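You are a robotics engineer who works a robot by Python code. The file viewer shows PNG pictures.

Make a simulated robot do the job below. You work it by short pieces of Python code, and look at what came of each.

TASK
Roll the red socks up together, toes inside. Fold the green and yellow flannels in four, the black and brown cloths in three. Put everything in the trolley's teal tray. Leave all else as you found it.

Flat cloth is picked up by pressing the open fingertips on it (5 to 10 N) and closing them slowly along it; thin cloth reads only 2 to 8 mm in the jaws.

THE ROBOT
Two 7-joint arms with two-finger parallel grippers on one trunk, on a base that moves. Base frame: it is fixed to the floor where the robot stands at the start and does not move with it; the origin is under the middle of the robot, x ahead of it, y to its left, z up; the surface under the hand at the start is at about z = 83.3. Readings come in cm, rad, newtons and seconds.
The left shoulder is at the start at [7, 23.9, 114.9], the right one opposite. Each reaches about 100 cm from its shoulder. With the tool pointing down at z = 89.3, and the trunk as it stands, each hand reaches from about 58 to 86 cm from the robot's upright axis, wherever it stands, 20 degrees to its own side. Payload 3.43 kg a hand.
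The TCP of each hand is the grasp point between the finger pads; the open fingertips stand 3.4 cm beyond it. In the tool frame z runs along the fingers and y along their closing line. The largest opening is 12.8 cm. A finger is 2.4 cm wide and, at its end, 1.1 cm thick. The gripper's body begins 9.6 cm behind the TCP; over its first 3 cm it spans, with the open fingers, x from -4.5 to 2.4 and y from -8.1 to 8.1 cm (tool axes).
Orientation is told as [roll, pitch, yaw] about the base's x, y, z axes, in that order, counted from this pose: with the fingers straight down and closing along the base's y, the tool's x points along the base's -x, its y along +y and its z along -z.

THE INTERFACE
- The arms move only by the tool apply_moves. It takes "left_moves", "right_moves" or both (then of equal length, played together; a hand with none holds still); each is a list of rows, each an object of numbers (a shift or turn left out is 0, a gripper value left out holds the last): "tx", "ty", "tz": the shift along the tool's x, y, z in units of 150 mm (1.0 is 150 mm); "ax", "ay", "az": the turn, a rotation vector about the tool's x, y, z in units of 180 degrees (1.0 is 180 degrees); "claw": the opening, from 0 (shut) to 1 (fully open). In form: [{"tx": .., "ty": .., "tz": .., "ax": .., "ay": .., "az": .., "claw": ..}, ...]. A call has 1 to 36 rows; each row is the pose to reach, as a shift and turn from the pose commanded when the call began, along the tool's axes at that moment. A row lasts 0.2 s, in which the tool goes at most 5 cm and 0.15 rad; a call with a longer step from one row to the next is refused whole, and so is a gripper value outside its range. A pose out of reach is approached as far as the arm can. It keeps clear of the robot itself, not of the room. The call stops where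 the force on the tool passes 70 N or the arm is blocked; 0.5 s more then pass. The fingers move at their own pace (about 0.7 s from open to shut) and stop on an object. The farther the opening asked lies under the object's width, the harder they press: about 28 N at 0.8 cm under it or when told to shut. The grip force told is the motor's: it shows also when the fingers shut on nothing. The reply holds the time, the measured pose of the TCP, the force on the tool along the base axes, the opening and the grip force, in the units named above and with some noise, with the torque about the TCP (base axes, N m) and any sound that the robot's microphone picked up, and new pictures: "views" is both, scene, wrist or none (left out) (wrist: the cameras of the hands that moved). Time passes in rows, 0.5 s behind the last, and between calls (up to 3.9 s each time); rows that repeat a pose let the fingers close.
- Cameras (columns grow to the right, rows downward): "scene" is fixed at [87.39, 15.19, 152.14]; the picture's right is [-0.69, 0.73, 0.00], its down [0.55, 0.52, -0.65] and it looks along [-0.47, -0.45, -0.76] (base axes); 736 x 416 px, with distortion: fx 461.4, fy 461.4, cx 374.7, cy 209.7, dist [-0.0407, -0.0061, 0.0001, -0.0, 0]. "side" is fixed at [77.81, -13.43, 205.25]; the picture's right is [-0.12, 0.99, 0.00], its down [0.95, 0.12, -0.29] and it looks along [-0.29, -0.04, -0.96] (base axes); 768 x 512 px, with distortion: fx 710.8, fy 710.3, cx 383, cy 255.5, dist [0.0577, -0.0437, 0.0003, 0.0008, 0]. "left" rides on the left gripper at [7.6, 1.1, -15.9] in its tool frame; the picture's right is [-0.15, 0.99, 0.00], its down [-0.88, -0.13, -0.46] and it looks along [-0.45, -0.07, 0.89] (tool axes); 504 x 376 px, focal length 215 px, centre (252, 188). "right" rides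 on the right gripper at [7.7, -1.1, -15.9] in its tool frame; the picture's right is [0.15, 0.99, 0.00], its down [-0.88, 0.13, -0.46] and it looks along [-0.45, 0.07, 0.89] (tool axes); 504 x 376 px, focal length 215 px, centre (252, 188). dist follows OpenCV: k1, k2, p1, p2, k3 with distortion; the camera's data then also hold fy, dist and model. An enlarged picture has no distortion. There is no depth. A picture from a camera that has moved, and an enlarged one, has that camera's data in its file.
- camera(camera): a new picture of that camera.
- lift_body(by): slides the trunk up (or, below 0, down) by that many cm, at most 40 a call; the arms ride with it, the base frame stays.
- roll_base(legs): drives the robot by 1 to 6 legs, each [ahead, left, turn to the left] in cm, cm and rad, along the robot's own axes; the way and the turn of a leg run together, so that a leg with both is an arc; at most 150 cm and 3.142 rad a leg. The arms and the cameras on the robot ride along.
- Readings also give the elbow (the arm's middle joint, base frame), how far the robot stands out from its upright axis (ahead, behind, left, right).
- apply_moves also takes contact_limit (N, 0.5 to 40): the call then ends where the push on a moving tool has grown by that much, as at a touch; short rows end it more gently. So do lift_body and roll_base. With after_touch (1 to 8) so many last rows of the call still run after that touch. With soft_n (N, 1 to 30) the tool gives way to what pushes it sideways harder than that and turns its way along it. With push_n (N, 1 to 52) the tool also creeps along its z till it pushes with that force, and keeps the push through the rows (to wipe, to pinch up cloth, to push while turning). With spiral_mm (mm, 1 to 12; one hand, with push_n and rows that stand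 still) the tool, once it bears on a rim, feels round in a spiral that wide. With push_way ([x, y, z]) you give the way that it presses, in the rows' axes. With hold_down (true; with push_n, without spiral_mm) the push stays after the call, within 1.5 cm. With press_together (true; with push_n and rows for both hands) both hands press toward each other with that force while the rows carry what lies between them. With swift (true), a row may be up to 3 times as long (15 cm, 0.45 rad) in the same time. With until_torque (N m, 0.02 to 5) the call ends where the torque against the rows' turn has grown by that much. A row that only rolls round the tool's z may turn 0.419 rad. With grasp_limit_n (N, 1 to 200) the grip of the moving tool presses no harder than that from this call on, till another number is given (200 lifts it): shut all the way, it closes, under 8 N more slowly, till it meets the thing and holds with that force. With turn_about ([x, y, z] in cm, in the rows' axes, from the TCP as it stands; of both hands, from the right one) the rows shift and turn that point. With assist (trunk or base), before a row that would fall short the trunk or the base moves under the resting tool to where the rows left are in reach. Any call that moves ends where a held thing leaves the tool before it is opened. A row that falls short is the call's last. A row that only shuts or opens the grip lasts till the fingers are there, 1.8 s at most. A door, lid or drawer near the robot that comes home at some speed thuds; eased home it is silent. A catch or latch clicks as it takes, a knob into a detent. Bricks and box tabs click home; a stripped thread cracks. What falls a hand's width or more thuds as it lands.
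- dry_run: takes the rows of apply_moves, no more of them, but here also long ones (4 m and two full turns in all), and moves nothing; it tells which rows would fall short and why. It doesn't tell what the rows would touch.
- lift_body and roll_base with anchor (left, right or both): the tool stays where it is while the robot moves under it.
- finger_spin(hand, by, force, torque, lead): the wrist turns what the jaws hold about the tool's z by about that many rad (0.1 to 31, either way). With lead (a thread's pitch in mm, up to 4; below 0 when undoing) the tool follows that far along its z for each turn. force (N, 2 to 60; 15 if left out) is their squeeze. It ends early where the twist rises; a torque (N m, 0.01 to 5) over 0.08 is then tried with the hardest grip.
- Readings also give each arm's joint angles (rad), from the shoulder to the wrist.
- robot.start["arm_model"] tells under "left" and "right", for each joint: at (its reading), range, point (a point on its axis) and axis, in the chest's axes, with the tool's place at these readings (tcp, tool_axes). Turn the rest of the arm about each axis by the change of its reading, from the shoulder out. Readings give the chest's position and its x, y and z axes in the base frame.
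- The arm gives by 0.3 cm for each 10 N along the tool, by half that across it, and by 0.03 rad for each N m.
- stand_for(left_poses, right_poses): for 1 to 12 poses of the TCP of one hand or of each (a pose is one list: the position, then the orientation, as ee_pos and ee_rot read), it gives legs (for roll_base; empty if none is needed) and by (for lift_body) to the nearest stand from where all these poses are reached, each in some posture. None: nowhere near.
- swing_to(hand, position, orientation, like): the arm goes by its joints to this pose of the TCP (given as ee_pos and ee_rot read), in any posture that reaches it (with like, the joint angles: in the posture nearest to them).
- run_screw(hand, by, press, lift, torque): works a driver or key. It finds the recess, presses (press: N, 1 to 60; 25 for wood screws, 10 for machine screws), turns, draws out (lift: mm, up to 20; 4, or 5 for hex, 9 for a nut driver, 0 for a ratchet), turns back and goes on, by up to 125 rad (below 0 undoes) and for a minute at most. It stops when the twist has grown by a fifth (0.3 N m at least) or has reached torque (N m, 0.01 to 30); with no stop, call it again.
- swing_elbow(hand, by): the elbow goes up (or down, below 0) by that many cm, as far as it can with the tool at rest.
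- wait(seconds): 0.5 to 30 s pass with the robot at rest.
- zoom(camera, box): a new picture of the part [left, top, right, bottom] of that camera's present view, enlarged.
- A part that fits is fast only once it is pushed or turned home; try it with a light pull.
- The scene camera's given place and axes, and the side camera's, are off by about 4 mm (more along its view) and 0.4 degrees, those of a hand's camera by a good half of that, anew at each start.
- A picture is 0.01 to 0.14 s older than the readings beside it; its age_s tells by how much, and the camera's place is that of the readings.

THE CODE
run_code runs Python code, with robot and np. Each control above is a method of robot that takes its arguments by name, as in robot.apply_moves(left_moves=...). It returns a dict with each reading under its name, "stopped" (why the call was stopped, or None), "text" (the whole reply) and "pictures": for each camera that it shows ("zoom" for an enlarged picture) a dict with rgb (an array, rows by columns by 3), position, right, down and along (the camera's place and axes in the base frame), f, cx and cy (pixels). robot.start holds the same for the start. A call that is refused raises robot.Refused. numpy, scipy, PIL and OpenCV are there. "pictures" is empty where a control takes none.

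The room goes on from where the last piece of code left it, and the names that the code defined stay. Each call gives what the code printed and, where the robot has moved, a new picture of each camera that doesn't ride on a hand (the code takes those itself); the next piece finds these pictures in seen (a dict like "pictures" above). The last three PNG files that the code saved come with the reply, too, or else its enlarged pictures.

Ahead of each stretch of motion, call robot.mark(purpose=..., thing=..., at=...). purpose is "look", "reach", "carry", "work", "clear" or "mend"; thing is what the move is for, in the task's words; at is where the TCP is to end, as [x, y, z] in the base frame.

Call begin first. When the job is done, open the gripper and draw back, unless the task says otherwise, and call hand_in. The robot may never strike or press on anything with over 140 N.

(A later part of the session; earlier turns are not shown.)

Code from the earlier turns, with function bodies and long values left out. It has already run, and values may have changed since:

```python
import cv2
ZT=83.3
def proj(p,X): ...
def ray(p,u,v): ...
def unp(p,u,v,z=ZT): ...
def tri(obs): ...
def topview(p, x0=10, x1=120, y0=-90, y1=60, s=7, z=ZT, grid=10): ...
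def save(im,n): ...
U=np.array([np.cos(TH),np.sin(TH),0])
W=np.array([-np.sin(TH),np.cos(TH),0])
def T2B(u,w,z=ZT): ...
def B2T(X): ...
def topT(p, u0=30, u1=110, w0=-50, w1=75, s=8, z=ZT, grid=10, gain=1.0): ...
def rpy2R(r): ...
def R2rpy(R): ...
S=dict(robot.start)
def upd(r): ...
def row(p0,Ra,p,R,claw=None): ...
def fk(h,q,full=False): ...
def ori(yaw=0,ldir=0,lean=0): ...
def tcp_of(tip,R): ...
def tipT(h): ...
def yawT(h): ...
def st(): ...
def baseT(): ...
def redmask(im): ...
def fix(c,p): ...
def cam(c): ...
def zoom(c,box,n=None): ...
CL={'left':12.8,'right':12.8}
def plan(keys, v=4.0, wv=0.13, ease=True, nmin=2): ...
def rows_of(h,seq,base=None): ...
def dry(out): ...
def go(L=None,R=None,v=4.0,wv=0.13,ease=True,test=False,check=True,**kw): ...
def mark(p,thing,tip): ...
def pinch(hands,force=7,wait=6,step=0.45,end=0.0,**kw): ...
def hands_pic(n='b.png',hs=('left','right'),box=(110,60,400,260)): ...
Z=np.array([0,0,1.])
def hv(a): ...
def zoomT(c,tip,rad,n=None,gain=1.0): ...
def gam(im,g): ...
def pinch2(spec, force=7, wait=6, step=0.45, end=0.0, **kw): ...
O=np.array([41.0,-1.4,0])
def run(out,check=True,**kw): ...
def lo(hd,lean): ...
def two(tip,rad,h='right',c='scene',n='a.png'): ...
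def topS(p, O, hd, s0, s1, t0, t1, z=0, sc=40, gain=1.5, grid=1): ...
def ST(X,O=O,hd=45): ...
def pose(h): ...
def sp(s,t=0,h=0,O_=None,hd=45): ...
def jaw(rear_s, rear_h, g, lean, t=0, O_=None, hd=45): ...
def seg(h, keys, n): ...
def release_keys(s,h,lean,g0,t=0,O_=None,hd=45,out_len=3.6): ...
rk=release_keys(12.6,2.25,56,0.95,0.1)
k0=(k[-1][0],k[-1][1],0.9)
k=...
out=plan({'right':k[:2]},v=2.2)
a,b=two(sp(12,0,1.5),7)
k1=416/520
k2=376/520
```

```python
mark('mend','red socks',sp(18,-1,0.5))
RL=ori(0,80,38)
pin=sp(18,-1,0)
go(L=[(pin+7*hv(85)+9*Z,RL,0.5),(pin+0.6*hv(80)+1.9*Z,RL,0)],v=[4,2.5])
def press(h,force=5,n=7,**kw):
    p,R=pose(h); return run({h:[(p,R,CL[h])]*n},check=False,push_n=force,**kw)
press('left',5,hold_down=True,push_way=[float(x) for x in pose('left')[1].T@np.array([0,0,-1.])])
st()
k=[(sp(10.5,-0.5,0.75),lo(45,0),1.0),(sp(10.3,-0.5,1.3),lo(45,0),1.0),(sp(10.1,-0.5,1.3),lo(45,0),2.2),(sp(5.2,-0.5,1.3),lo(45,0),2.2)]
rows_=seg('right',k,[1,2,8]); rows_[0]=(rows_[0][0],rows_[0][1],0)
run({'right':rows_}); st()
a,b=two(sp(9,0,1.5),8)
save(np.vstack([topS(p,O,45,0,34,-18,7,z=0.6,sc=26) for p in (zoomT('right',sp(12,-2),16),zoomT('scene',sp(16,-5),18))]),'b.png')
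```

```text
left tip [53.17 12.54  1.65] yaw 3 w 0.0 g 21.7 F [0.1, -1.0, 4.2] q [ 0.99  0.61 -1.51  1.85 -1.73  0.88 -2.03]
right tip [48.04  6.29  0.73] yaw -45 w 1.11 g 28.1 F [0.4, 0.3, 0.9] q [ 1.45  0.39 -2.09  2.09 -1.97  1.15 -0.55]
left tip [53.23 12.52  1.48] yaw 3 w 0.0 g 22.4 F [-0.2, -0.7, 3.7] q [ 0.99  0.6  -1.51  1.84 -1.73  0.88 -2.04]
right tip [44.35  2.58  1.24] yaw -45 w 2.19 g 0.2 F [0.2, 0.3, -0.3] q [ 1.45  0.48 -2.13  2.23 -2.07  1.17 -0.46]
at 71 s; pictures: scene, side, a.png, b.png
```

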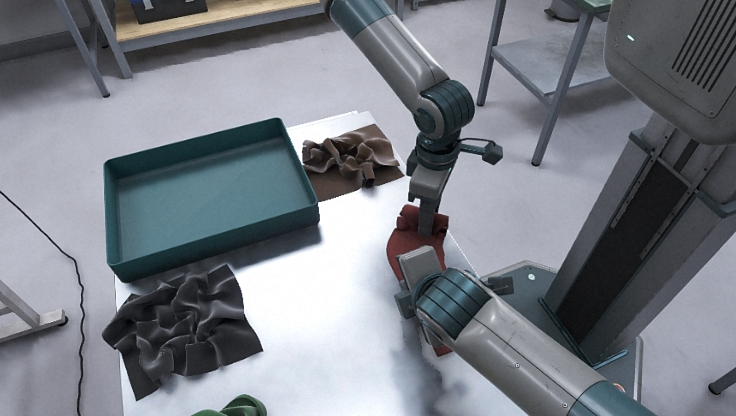

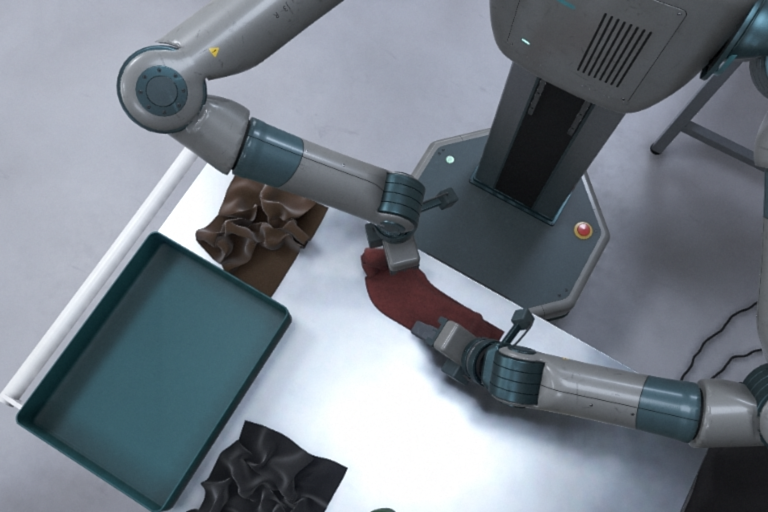

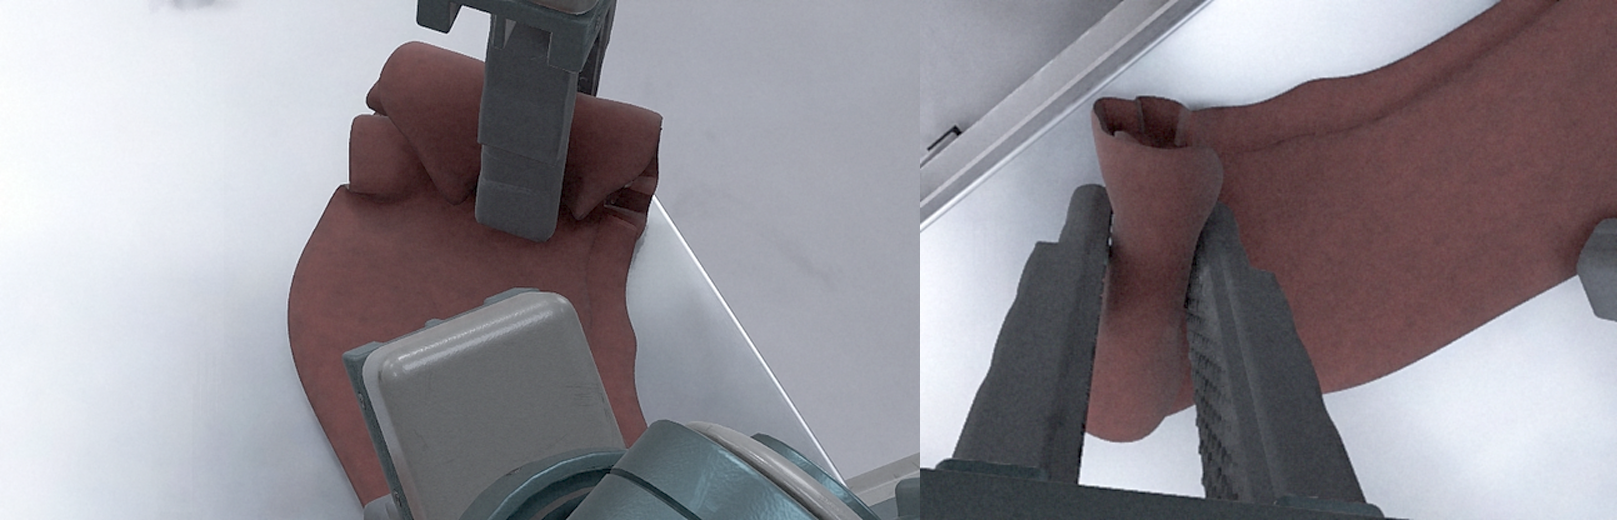

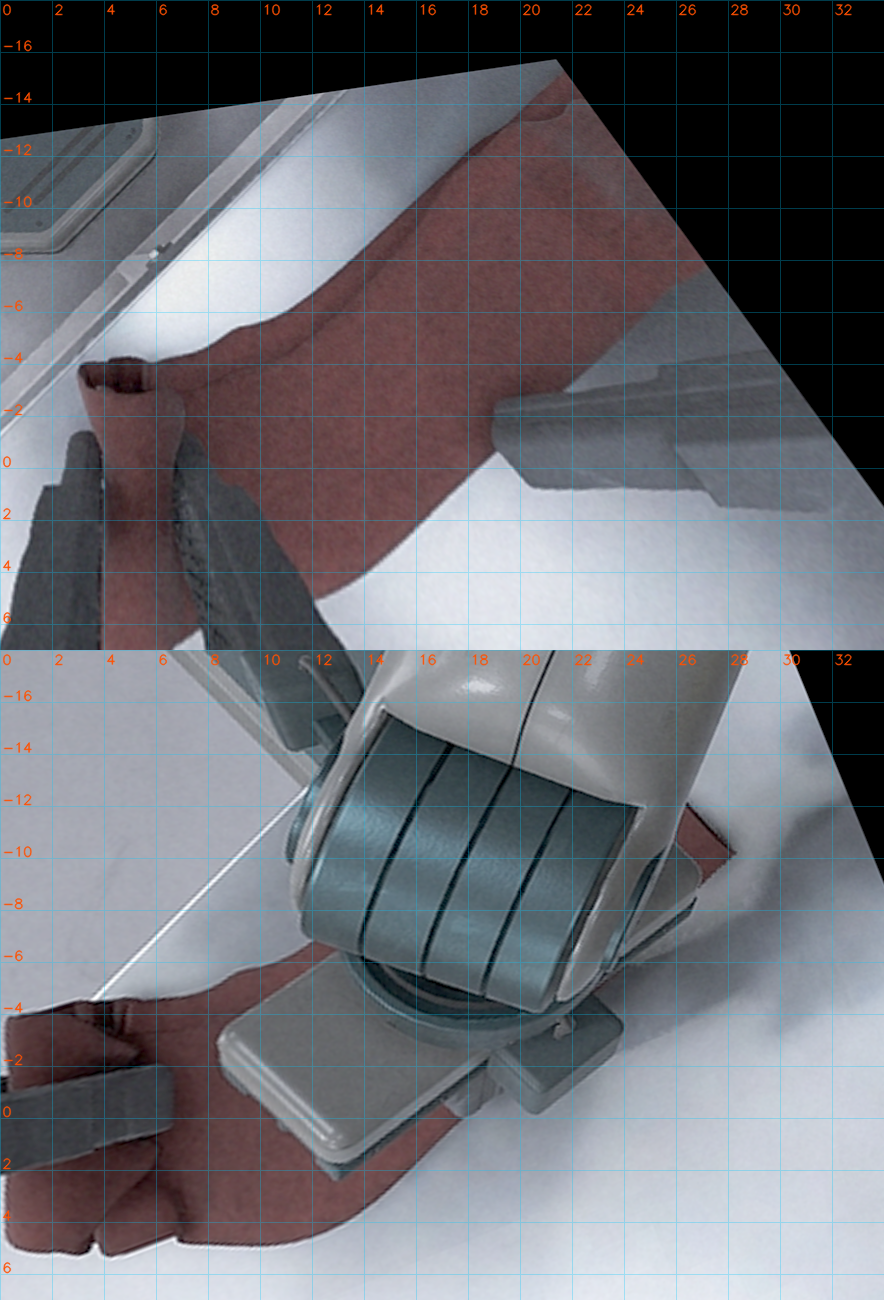

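```python
print(S['left_torque'],S['left_ft_force'],S['left_ee_pos'],S['left_ee_rot'])
a=zoomT('right',tipT('left'),5); b=zoomT('left',tipT('left'),5); c=zoomT('side',tipT('left'),7)
save(np.hstack([gam(cv2.resize(x['rgb'],(int(x['rgb'].shape[1]*450/x['rgb'].shape[0]),450)),1.4) for x in (a,b,c)]),'a.png')
p,R=pose('left'); p=np.array(S['left_ee_pos'])
for x in(-1.2,1.2):
    for y in(-1.1,1.1):
        q=p+R@np.array([x,y,3.4]); print(x,y,ST(q),proj(a,q)*450/376,proj(b,q)*450/376)
```

```text
[0.47, -0.3, -0.03] [-0.2, -0.7, 3.7] [54.97, -8.04, 87.53] [-0.651, 0.108, -0.443]
-1.2 -1.1 [18.76  0.3   2.07] [300.73 297.93] [262.07 283.51]
-1.2 1.1 [19.94 -1.    0.75] [340.66 227.47] [357.98 270.51]
1.2 -1.1 [17.13 -1.44  2.33] [269.35 223.59] [243.53 184.12]
1.2 1.1 [18.31 -2.74  1.01] [312.45 151.75] [344.45 169.71]
at 71 s; pictures: a.png
```

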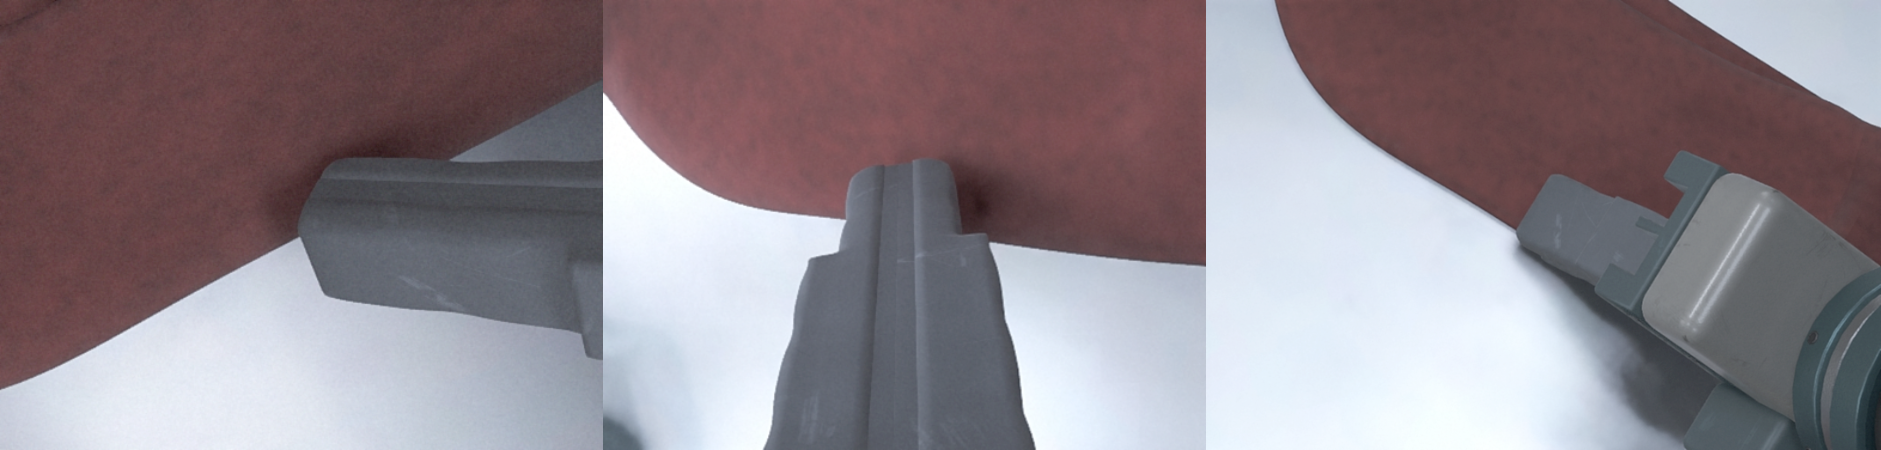

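```python
def pose(h):
    p=np.array(S[h+'_ee_pos'],float); R=rpy2R(S[h+'_ee_rot'])
    return p+PRESSED.get(h,0)*0.03*R[:,2],R
PRESSED={}
def down_way(h): return [float(x) for x in pose(h)[1].T@np.array([0,0,-1.])]
mark('mend','red socks',sp(24,-3,0.5))
p,R=pose('left'); B3=lambda d: d[0]*U+d[1]*W+d[2]*Z
d1=B3(sp(0,-1.8,0)-O); d2=B3(sp(5.3,0,0)-O)
run({'left':[(p+d1*0.5+0.2*Z,R,0),(p+d1,R,0)]},check=False)
p,R=pose('left'); off=S['left_ft_force'][2]; print('offset',off)
run({'left':[(p,R,0)]*6+[(p+d2*i/9,R,0) for i in range(1,10)]},check=False,push_n=float(off+4.5),push_way=down_way('left'))
st()
a,b=two(sp(8,0,1.5),8)
save(np.vstack([topS(p,O,45,0,34,-18,7,z=0.6,sc=26) for p in (zoomT('right',sp(12,-2),16),zoomT('scene',sp(16,-5),18))]),'b.png')
```

```text
offset 3.6
left tip [55.71 17.52  1.1 ] yaw 3 w 0.0 g 22.0 F [-1.8, -1.8, 8.1] q [ 0.99  0.68 -1.48  1.78 -1.6   0.89 -2.22]
right tip [44.3   2.59  1.28] yaw -45 w 2.16 g 0.1 F [0.0, 0.2, -0.2] q [ 1.45  0.48 -2.13  2.23 -2.07  1.17 -0.46]
at 76 s; pictures: scene, side, a.png, b.png
```

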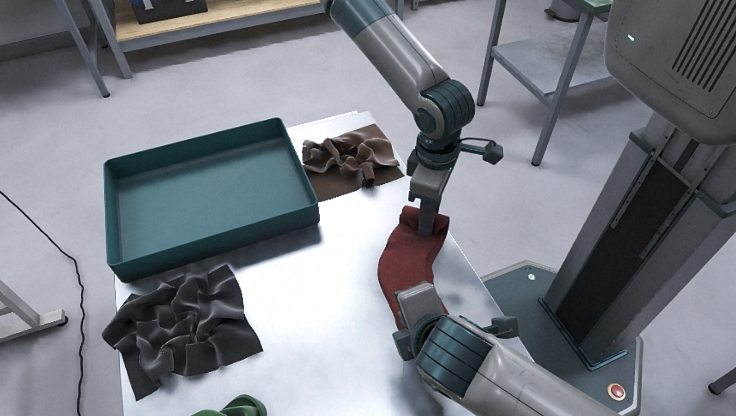

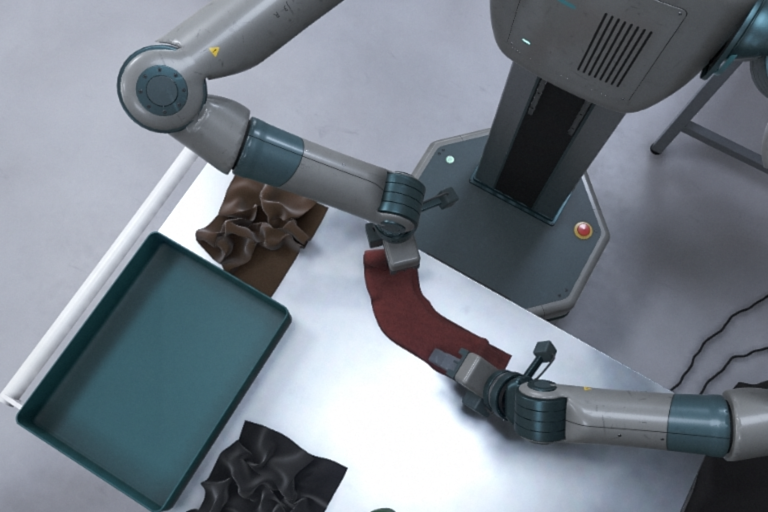

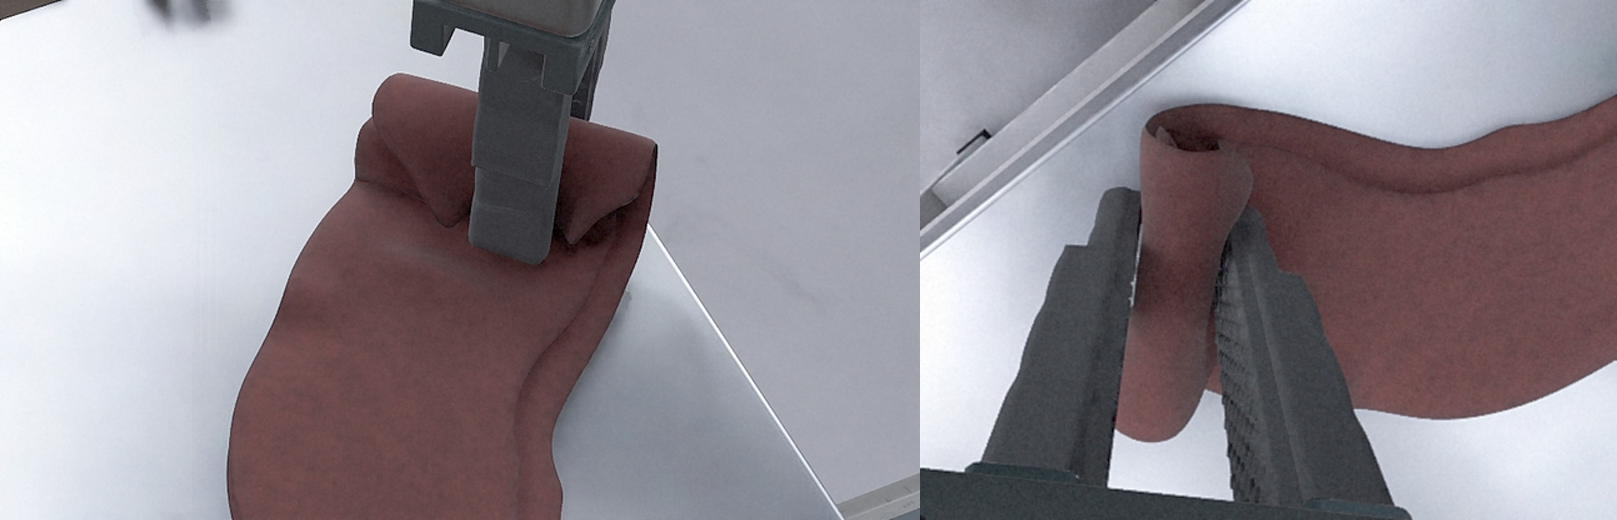

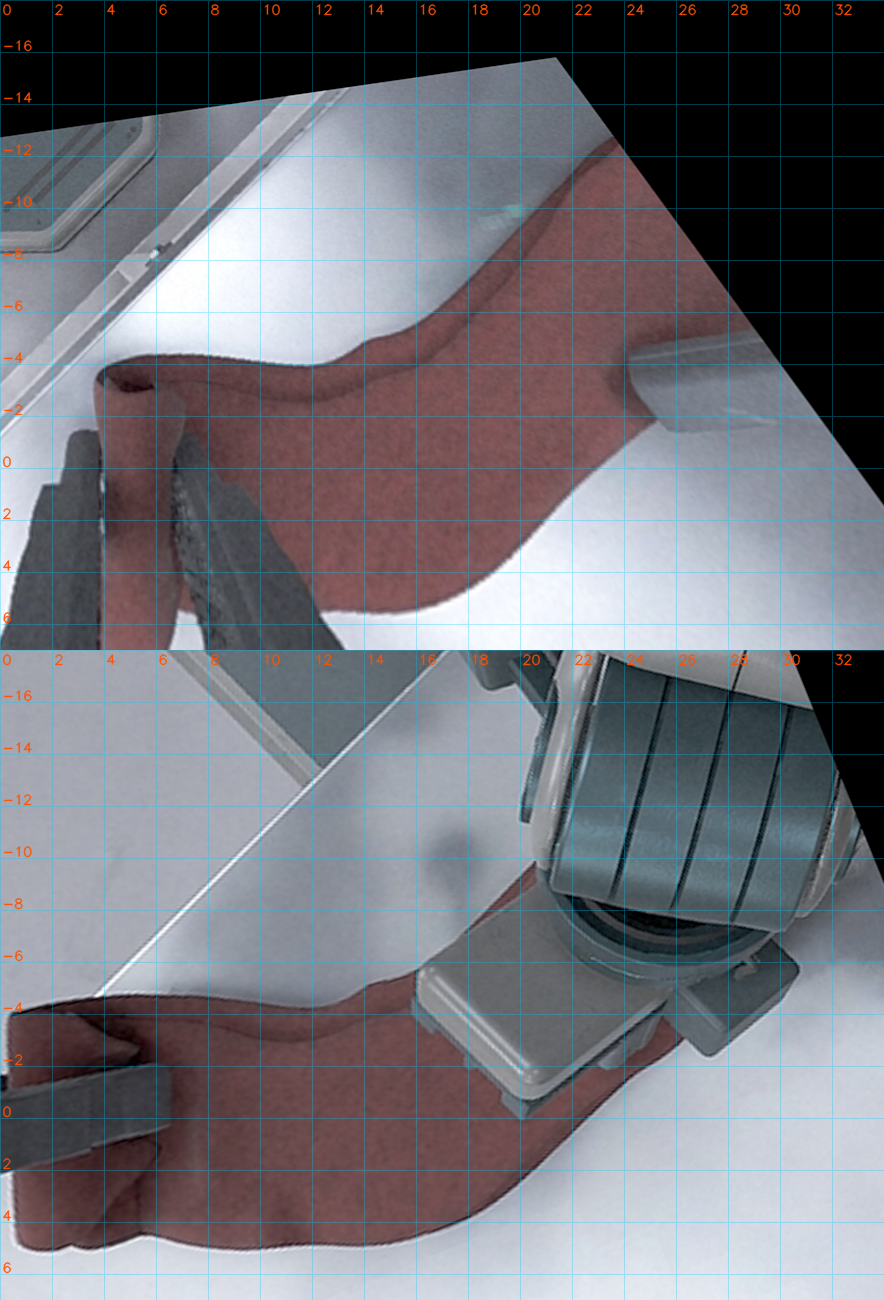

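```python
mark('work','red socks',sp(5.5,-0.3,3))
k=[(sp(5.2,-0.5,1.28),lo(45,0),2.2),(sp(5.7,-0.3,1.3),lo(45,0),5.0),(sp(5.7,-0.3,3.1),lo(45,0),5.0)]
outL=plan({'left':[(tipT('left')+4*Z+1*hv(80),RL,0),((54,40,14),ori(20,90,10),0)]},v=[2.5,4.5])['left']
rr=seg('right',k,[4,3]); rr=rr+[rr[-1]]*(len(outL)-len(rr))
run({'left':outL,'right':rr}); st()
a,b=two(sp(7,0,2),7)
z=zoomT('left',sp(7,0,2),8,'b.png',1.5)
```

```text
left tip [53.96 40.11 13.86] yaw 20 w 0.0 g 22.1 F [-0.5, -1.0, 0.4] q [ 1.31  1.04 -1.49  2.14 -1.69  1.36 -1.71]
right tip [44.81  2.93  3.06] yaw -45 w 4.97 g 0.0 F [0.1, 0.3, -0.5] q [ 1.49  0.48 -2.11  2.25 -2.02  1.19 -0.47]
at 78 s; pictures: scene, side, a.png, b.png
```

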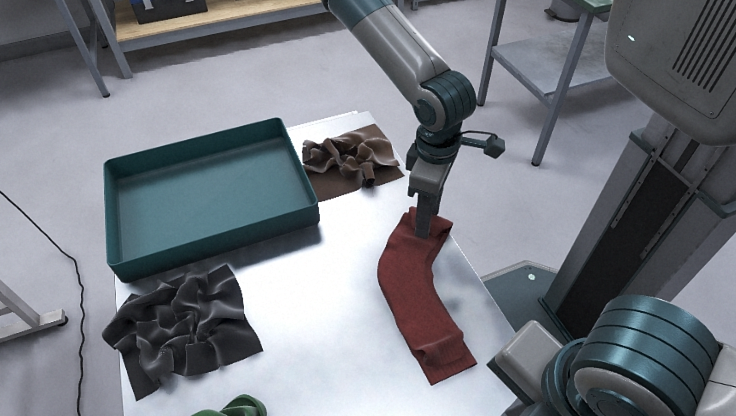

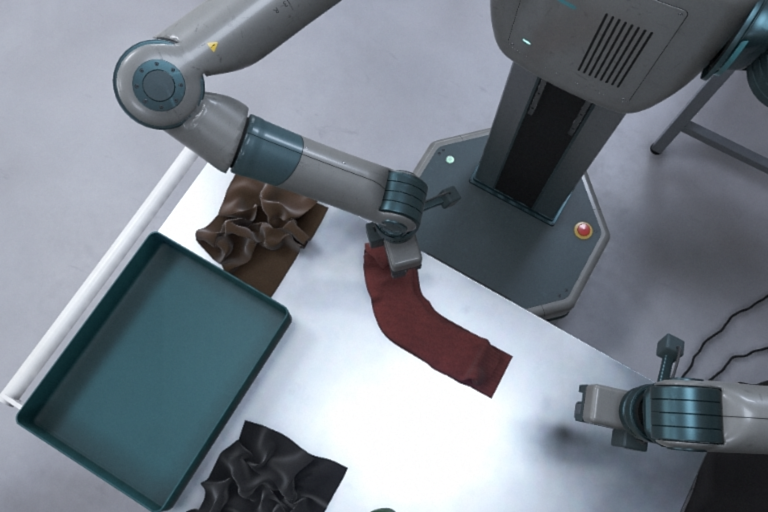

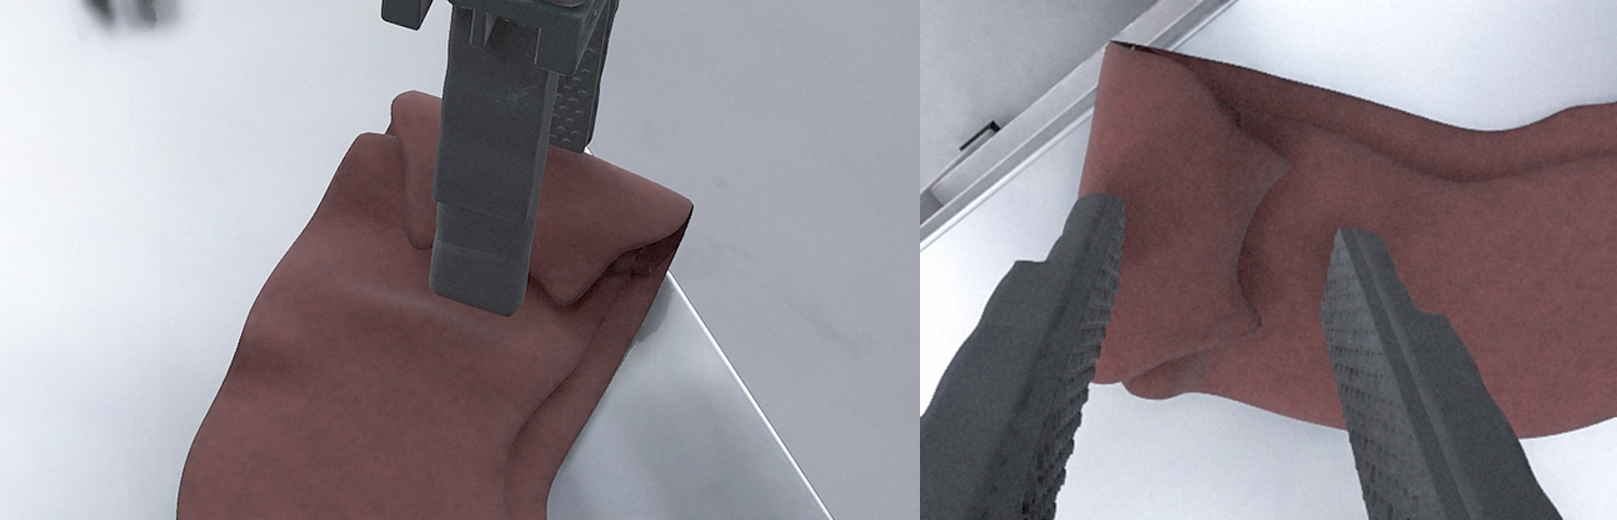

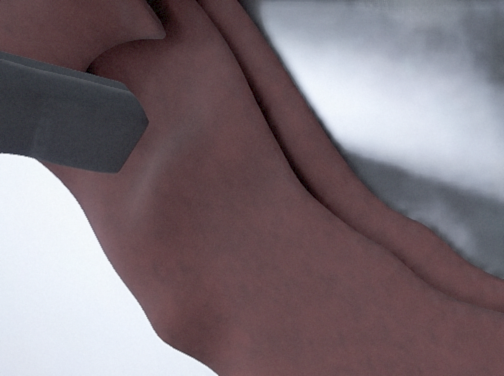

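```python
k1=416/520; k2=376/520
for nm,pa,pb in [('crease near',(692,205),(1112-920,42)),('crease far',(400,95),(1093-920,382)),('spike near',(568,306),(1290-920,162)),('spike far',(418,247),(1258-920,327))]:
    X,e=tri([(a,pa[0]*k1,pa[1]*k1),(b,pb[0]*k2,pb[1]*k2)]); print(nm,ST(X),B2T(X),e[0])
save(np.vstack([topS(p,O,45,-4,30,-14,8,z=1.0,sc=28) for p in (zoomT('right',sp(8,-2),16),zoomT('scene',sp(13,-4),18))]),'b.png')
z=zoomT('scene',sp(3,-4,1),4,'a.png',1.8)
```

```text
crease near [ 2.23 -5.01  1.4 ] [39.04  3.72 84.7 ] 0.16054471343551127
crease far [2.78 3.47 3.21] [45.42 -1.89 86.51] 0.2866154461421996
spike near [ 7.06 -2.85  1.68] [43.98  5.61 84.98] 0.22003191342107706
spike far [7.02 1.52 2.32] [47.04  2.49 85.62] 0.35135412664621685
at 78 s; pictures: b.png, a.png
```

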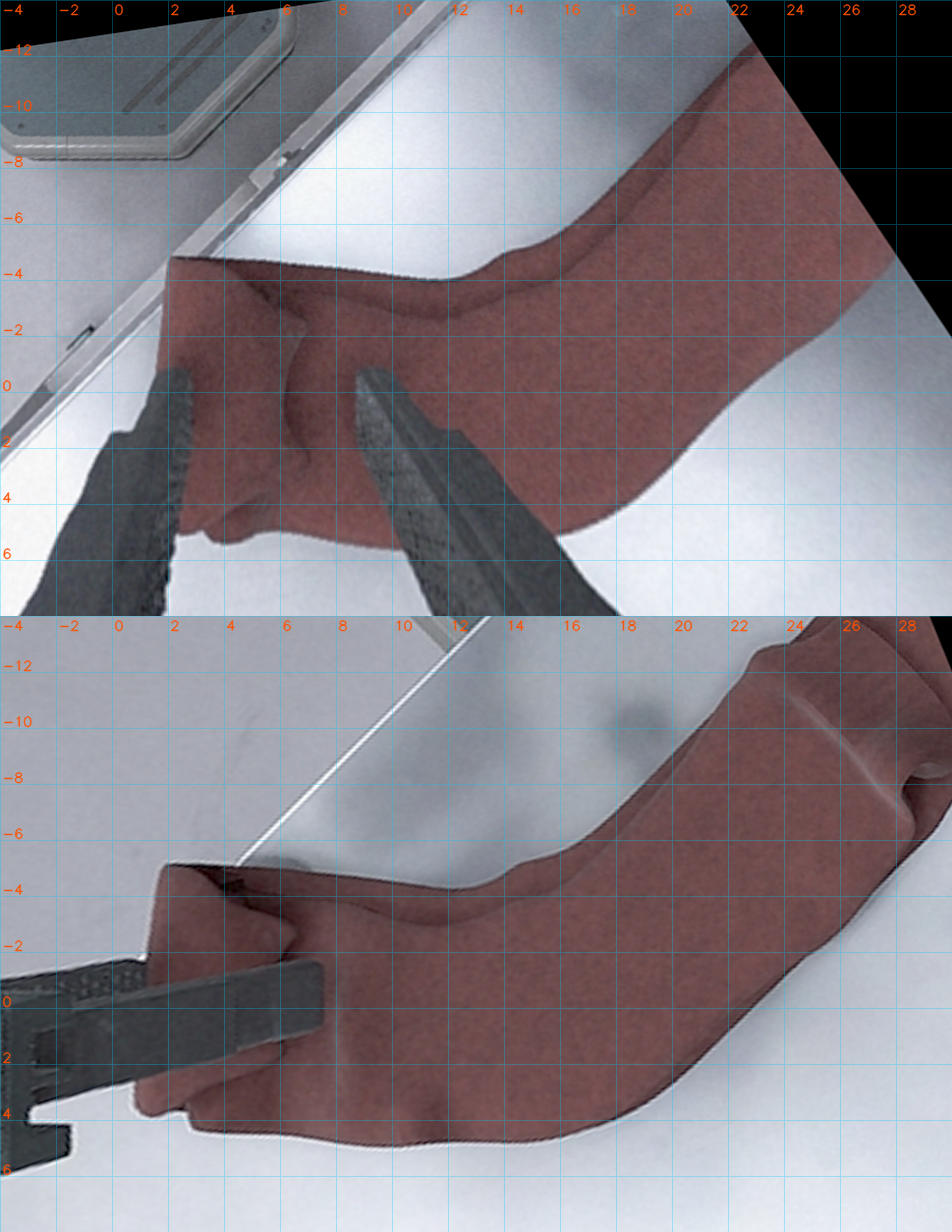

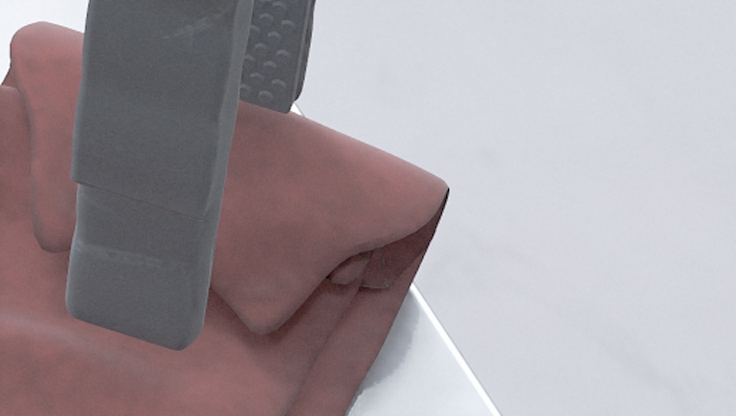

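```python
T0=-0.5
k=[jaw(1.0,3.2,4.2,-22,T0),jaw(0.9,1.2,3.6,-38,T0),jaw(3.4,0.9,3.2,-40,T0)]
out=plan({'right':k},v=1.8,wv=0.13)
c=(sp(4.65,T0,1.9),lo(45,-40),0)
out['right']+=seg('right',[k[-1],(c[0],c[1],0.8),c,c],[3,1,1])
run(out); st()
print('grip',S['right_gripper_width'])
if S['right_gripper_width']>0.25:
    go(R=[(sp(5.7,T0,2.9),lo(45,-12),0),(sp(7.3,T0,3.15),lo(45,18),0)],v=1.2)
st(); a,b=two(sp(7,0,2),7)
```

```text
left tip [53.99 40.06 13.92] yaw 20 w 0.0 g 21.6 F [0.0, -0.7, 0.8] q [ 1.31  1.04 -1.49  2.14 -1.69  1.36 -1.71]
right tip [43.95  2.14  1.94] yaw -45 w 0.78 g 3.9 F [-1.2, -0.5, -0.1] q [ 0.16  0.88 -0.97  2.46 -2.86  1.09 -1.08]
grip 0.78
left tip [53.99 40.13 13.92] yaw 20 w 0.0 g 22.4 F [-0.3, -0.7, 0.8] q [ 1.31  1.04 -1.49  2.14 -1.69  1.36 -1.71]
right tip [45.79  4.22  3.15] yaw -45 w 0.51 g 28.2 F [-0.4, 0.7, 0.0] q [ 0.96  0.39 -1.4   1.96 -1.92  1.93 -0.82]
at 90 s; pictures: scene, side, a.png
```

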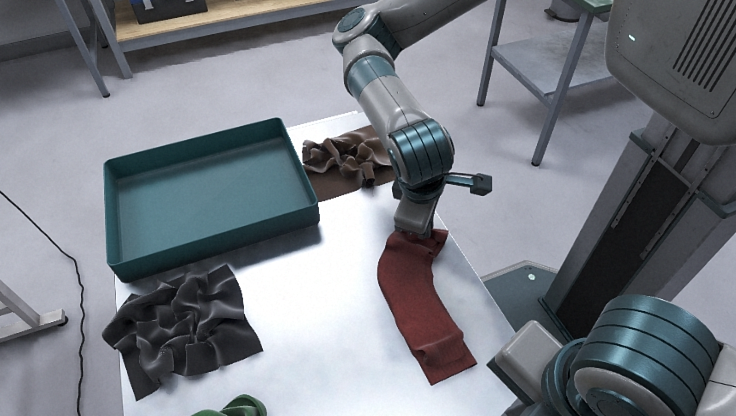

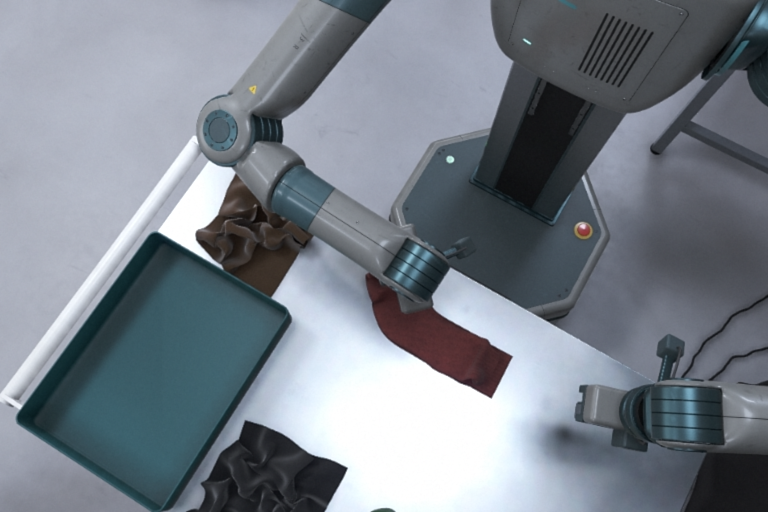

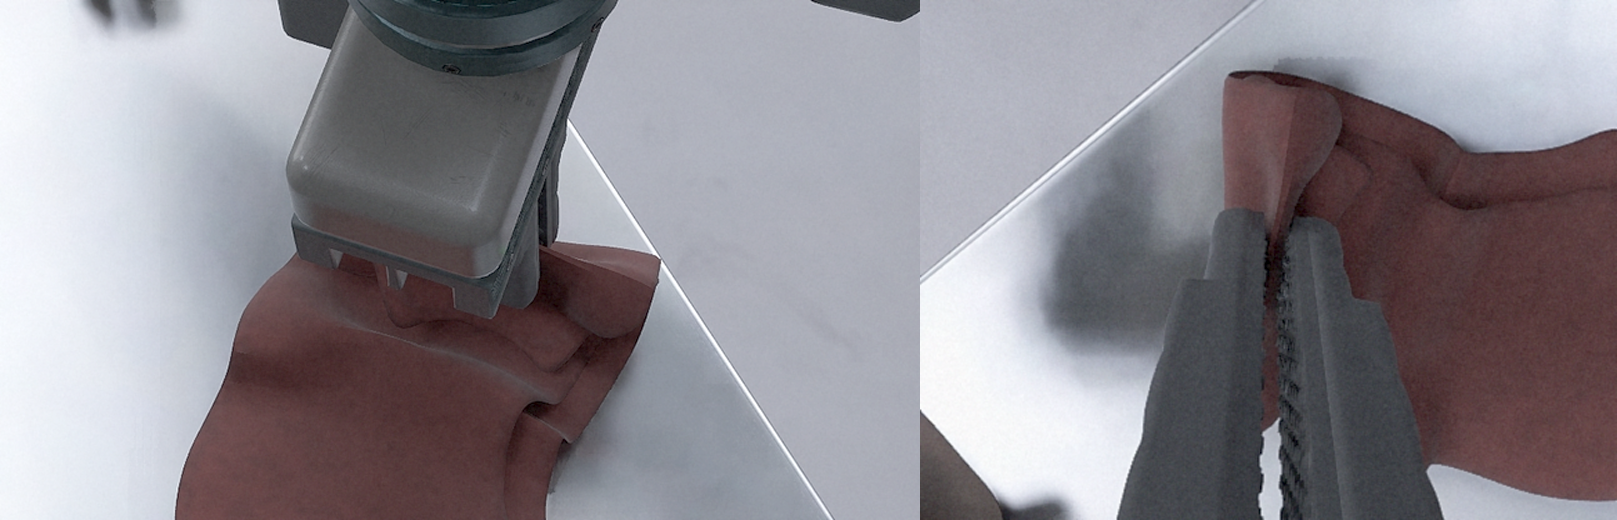

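```python
go(R=[(sp(6.8,T0,5.5),lo(45,25),0),(sp(7.3,T0,6.3),lo(45,45),0)],v=1.5)
st(); a,b=two(sp(7,0,3),8)
z=zoomT('left',sp(7,0,3),8); z2=zoomT('side',sp(7,0,3),10)
save(np.hstack([gam(cv2.resize(x['rgb'],(int(x['rgb'].shape[1]*500/x['rgb'].shape[0]),500)),1.5) for x in (z,z2)]),'b.png')
```

```text
left tip [53.98 40.13 13.9 ] yaw 20 w 0.0 g 21.4 F [-0.7, -0.8, 0.9] q [ 1.31  1.04 -1.49  2.14 -1.69  1.36 -1.7 ]
right tip [45.81  4.13  6.26] yaw -45 w 0.49 g 27.9 F [0.4, 1.5, -0.3] q [ 1.23  0.18 -1.75  1.56 -1.43  1.96 -0.86]
at 91 s; pictures: scene, side, a.png, b.png
```

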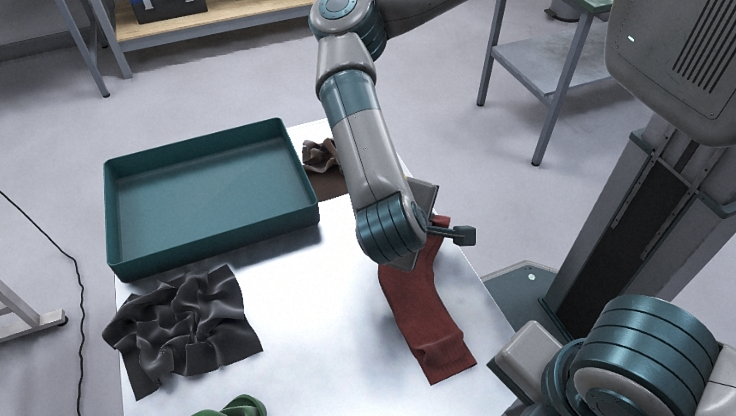

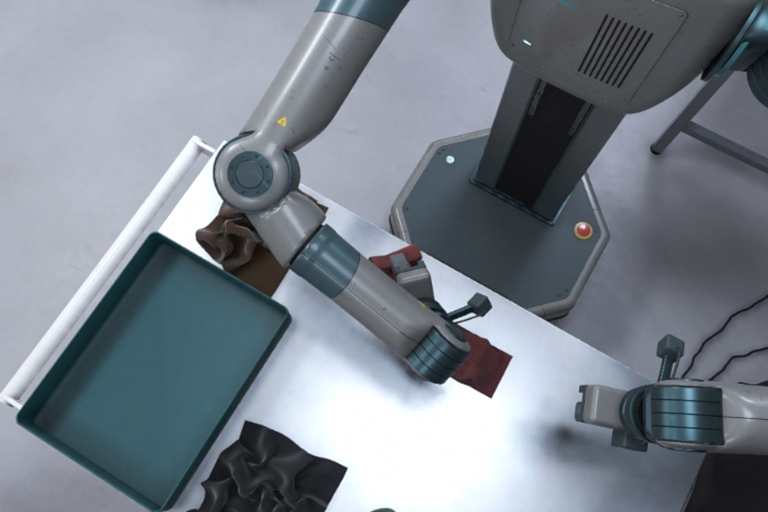

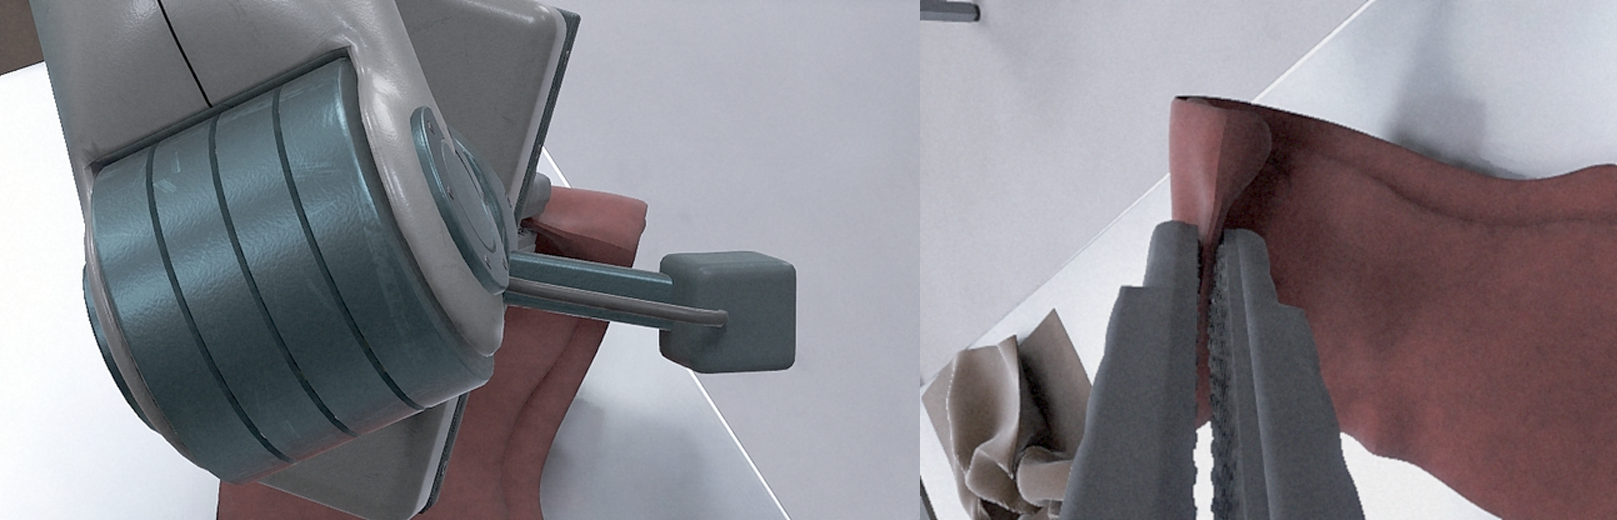

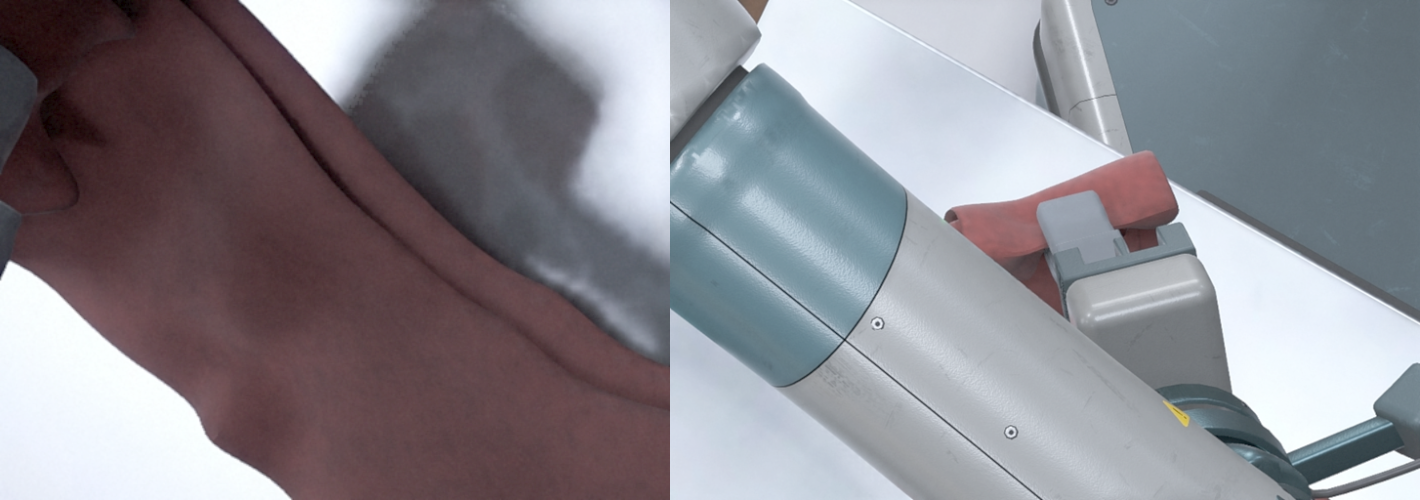

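```python
p=cam('left'); print(proj(p,T2B(*sp(7,0,0)[:2],ZT+4)))
z=zoom('left',[0,60,160,200]); save(gam(cv2.resize(z['rgb'],None,fx=2,fy=2,interpolation=cv2.INTER_CUBIC),1.8),'a.png')
z=zoom('right',[220,120,340,240]); save(gam(cv2.resize(z['rgb'],None,fx=2,fy=2,interpolation=cv2.INTER_CUBIC),1.8),'b.png')
```

```text
[ 9.39 19.32]
at 91 s; pictures: a.png, b.png
```

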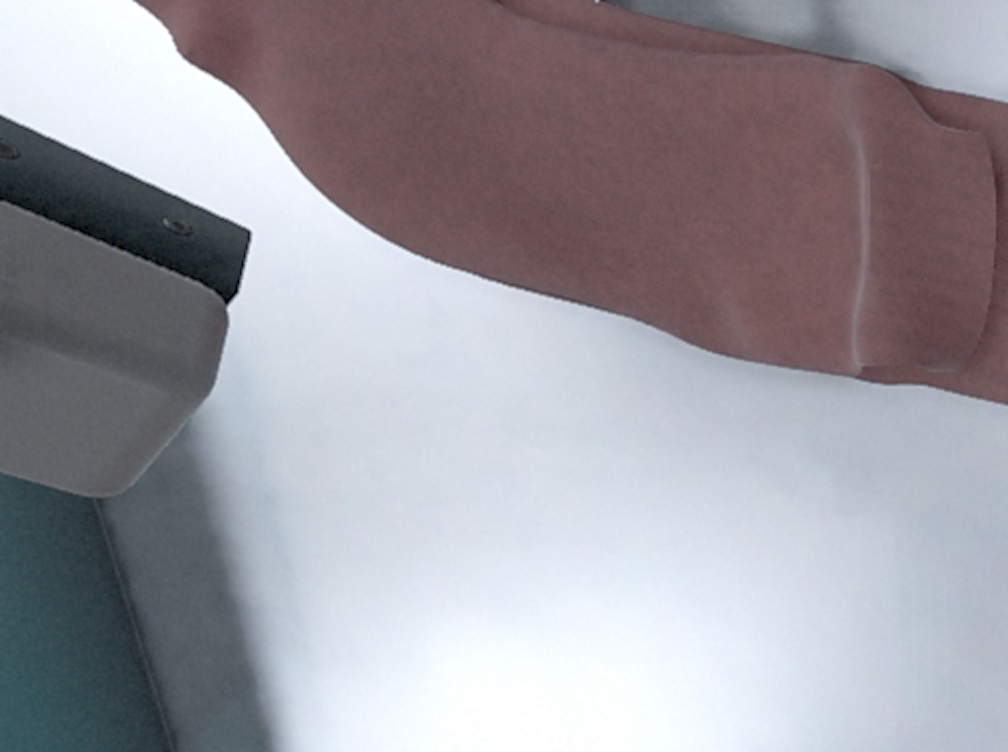

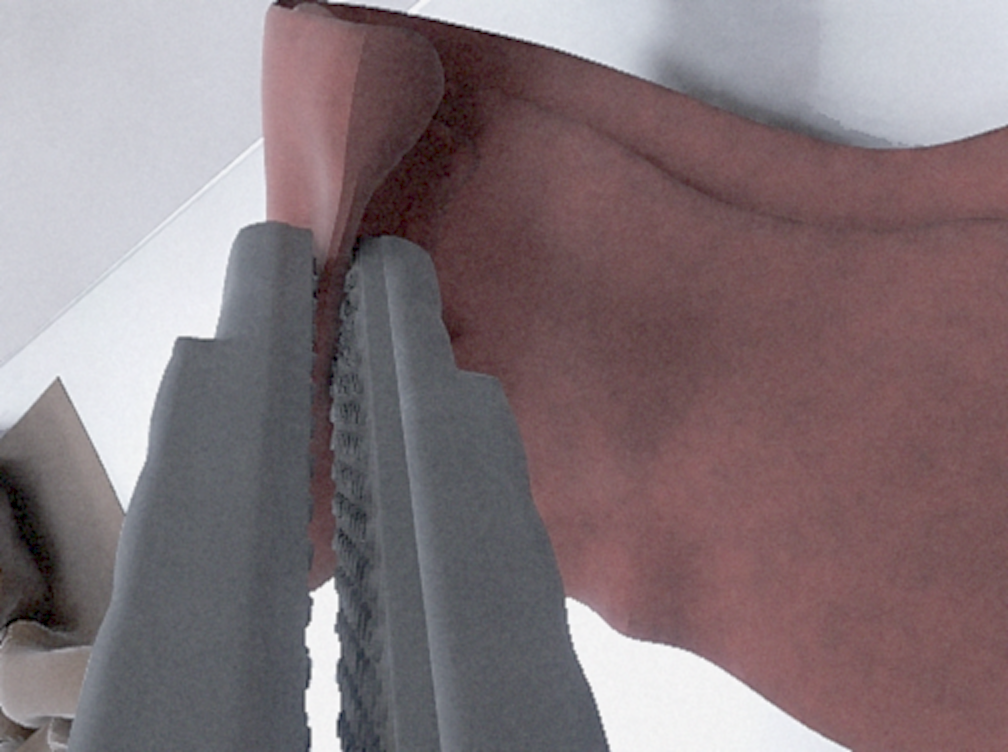

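```python
k=[(sp(9.3,T0,3.6),lo(45,47),0),(sp(10.4,T0,2.6),lo(45,48),0),(sp(12.3,T0,2.15),lo(45,42),0),(sp(12.9,T0,1.7),lo(45,15),0),(sp(13.0,T0,1.3),lo(45,-4),0)]
go(R=k,v=1.2)
st(); a,b=two(sp(12,0,1.5),7)
```

```text
left tip [53.97 40.12 13.91] yaw 20 w 0.0 g 22.0 F [-0.2, -0.2, 0.8] q [ 1.31  1.04 -1.49  2.14 -1.69  1.36 -1.71]
right tip [49.8   8.11  1.52] yaw -45 w 0.43 g 25.5 F [-0.4, -0.5, 3.9] q [ 1.31  0.45 -1.89  2.08 -2.05  1.29 -0.62]
at 95 s; pictures: scene, side, a.png
```

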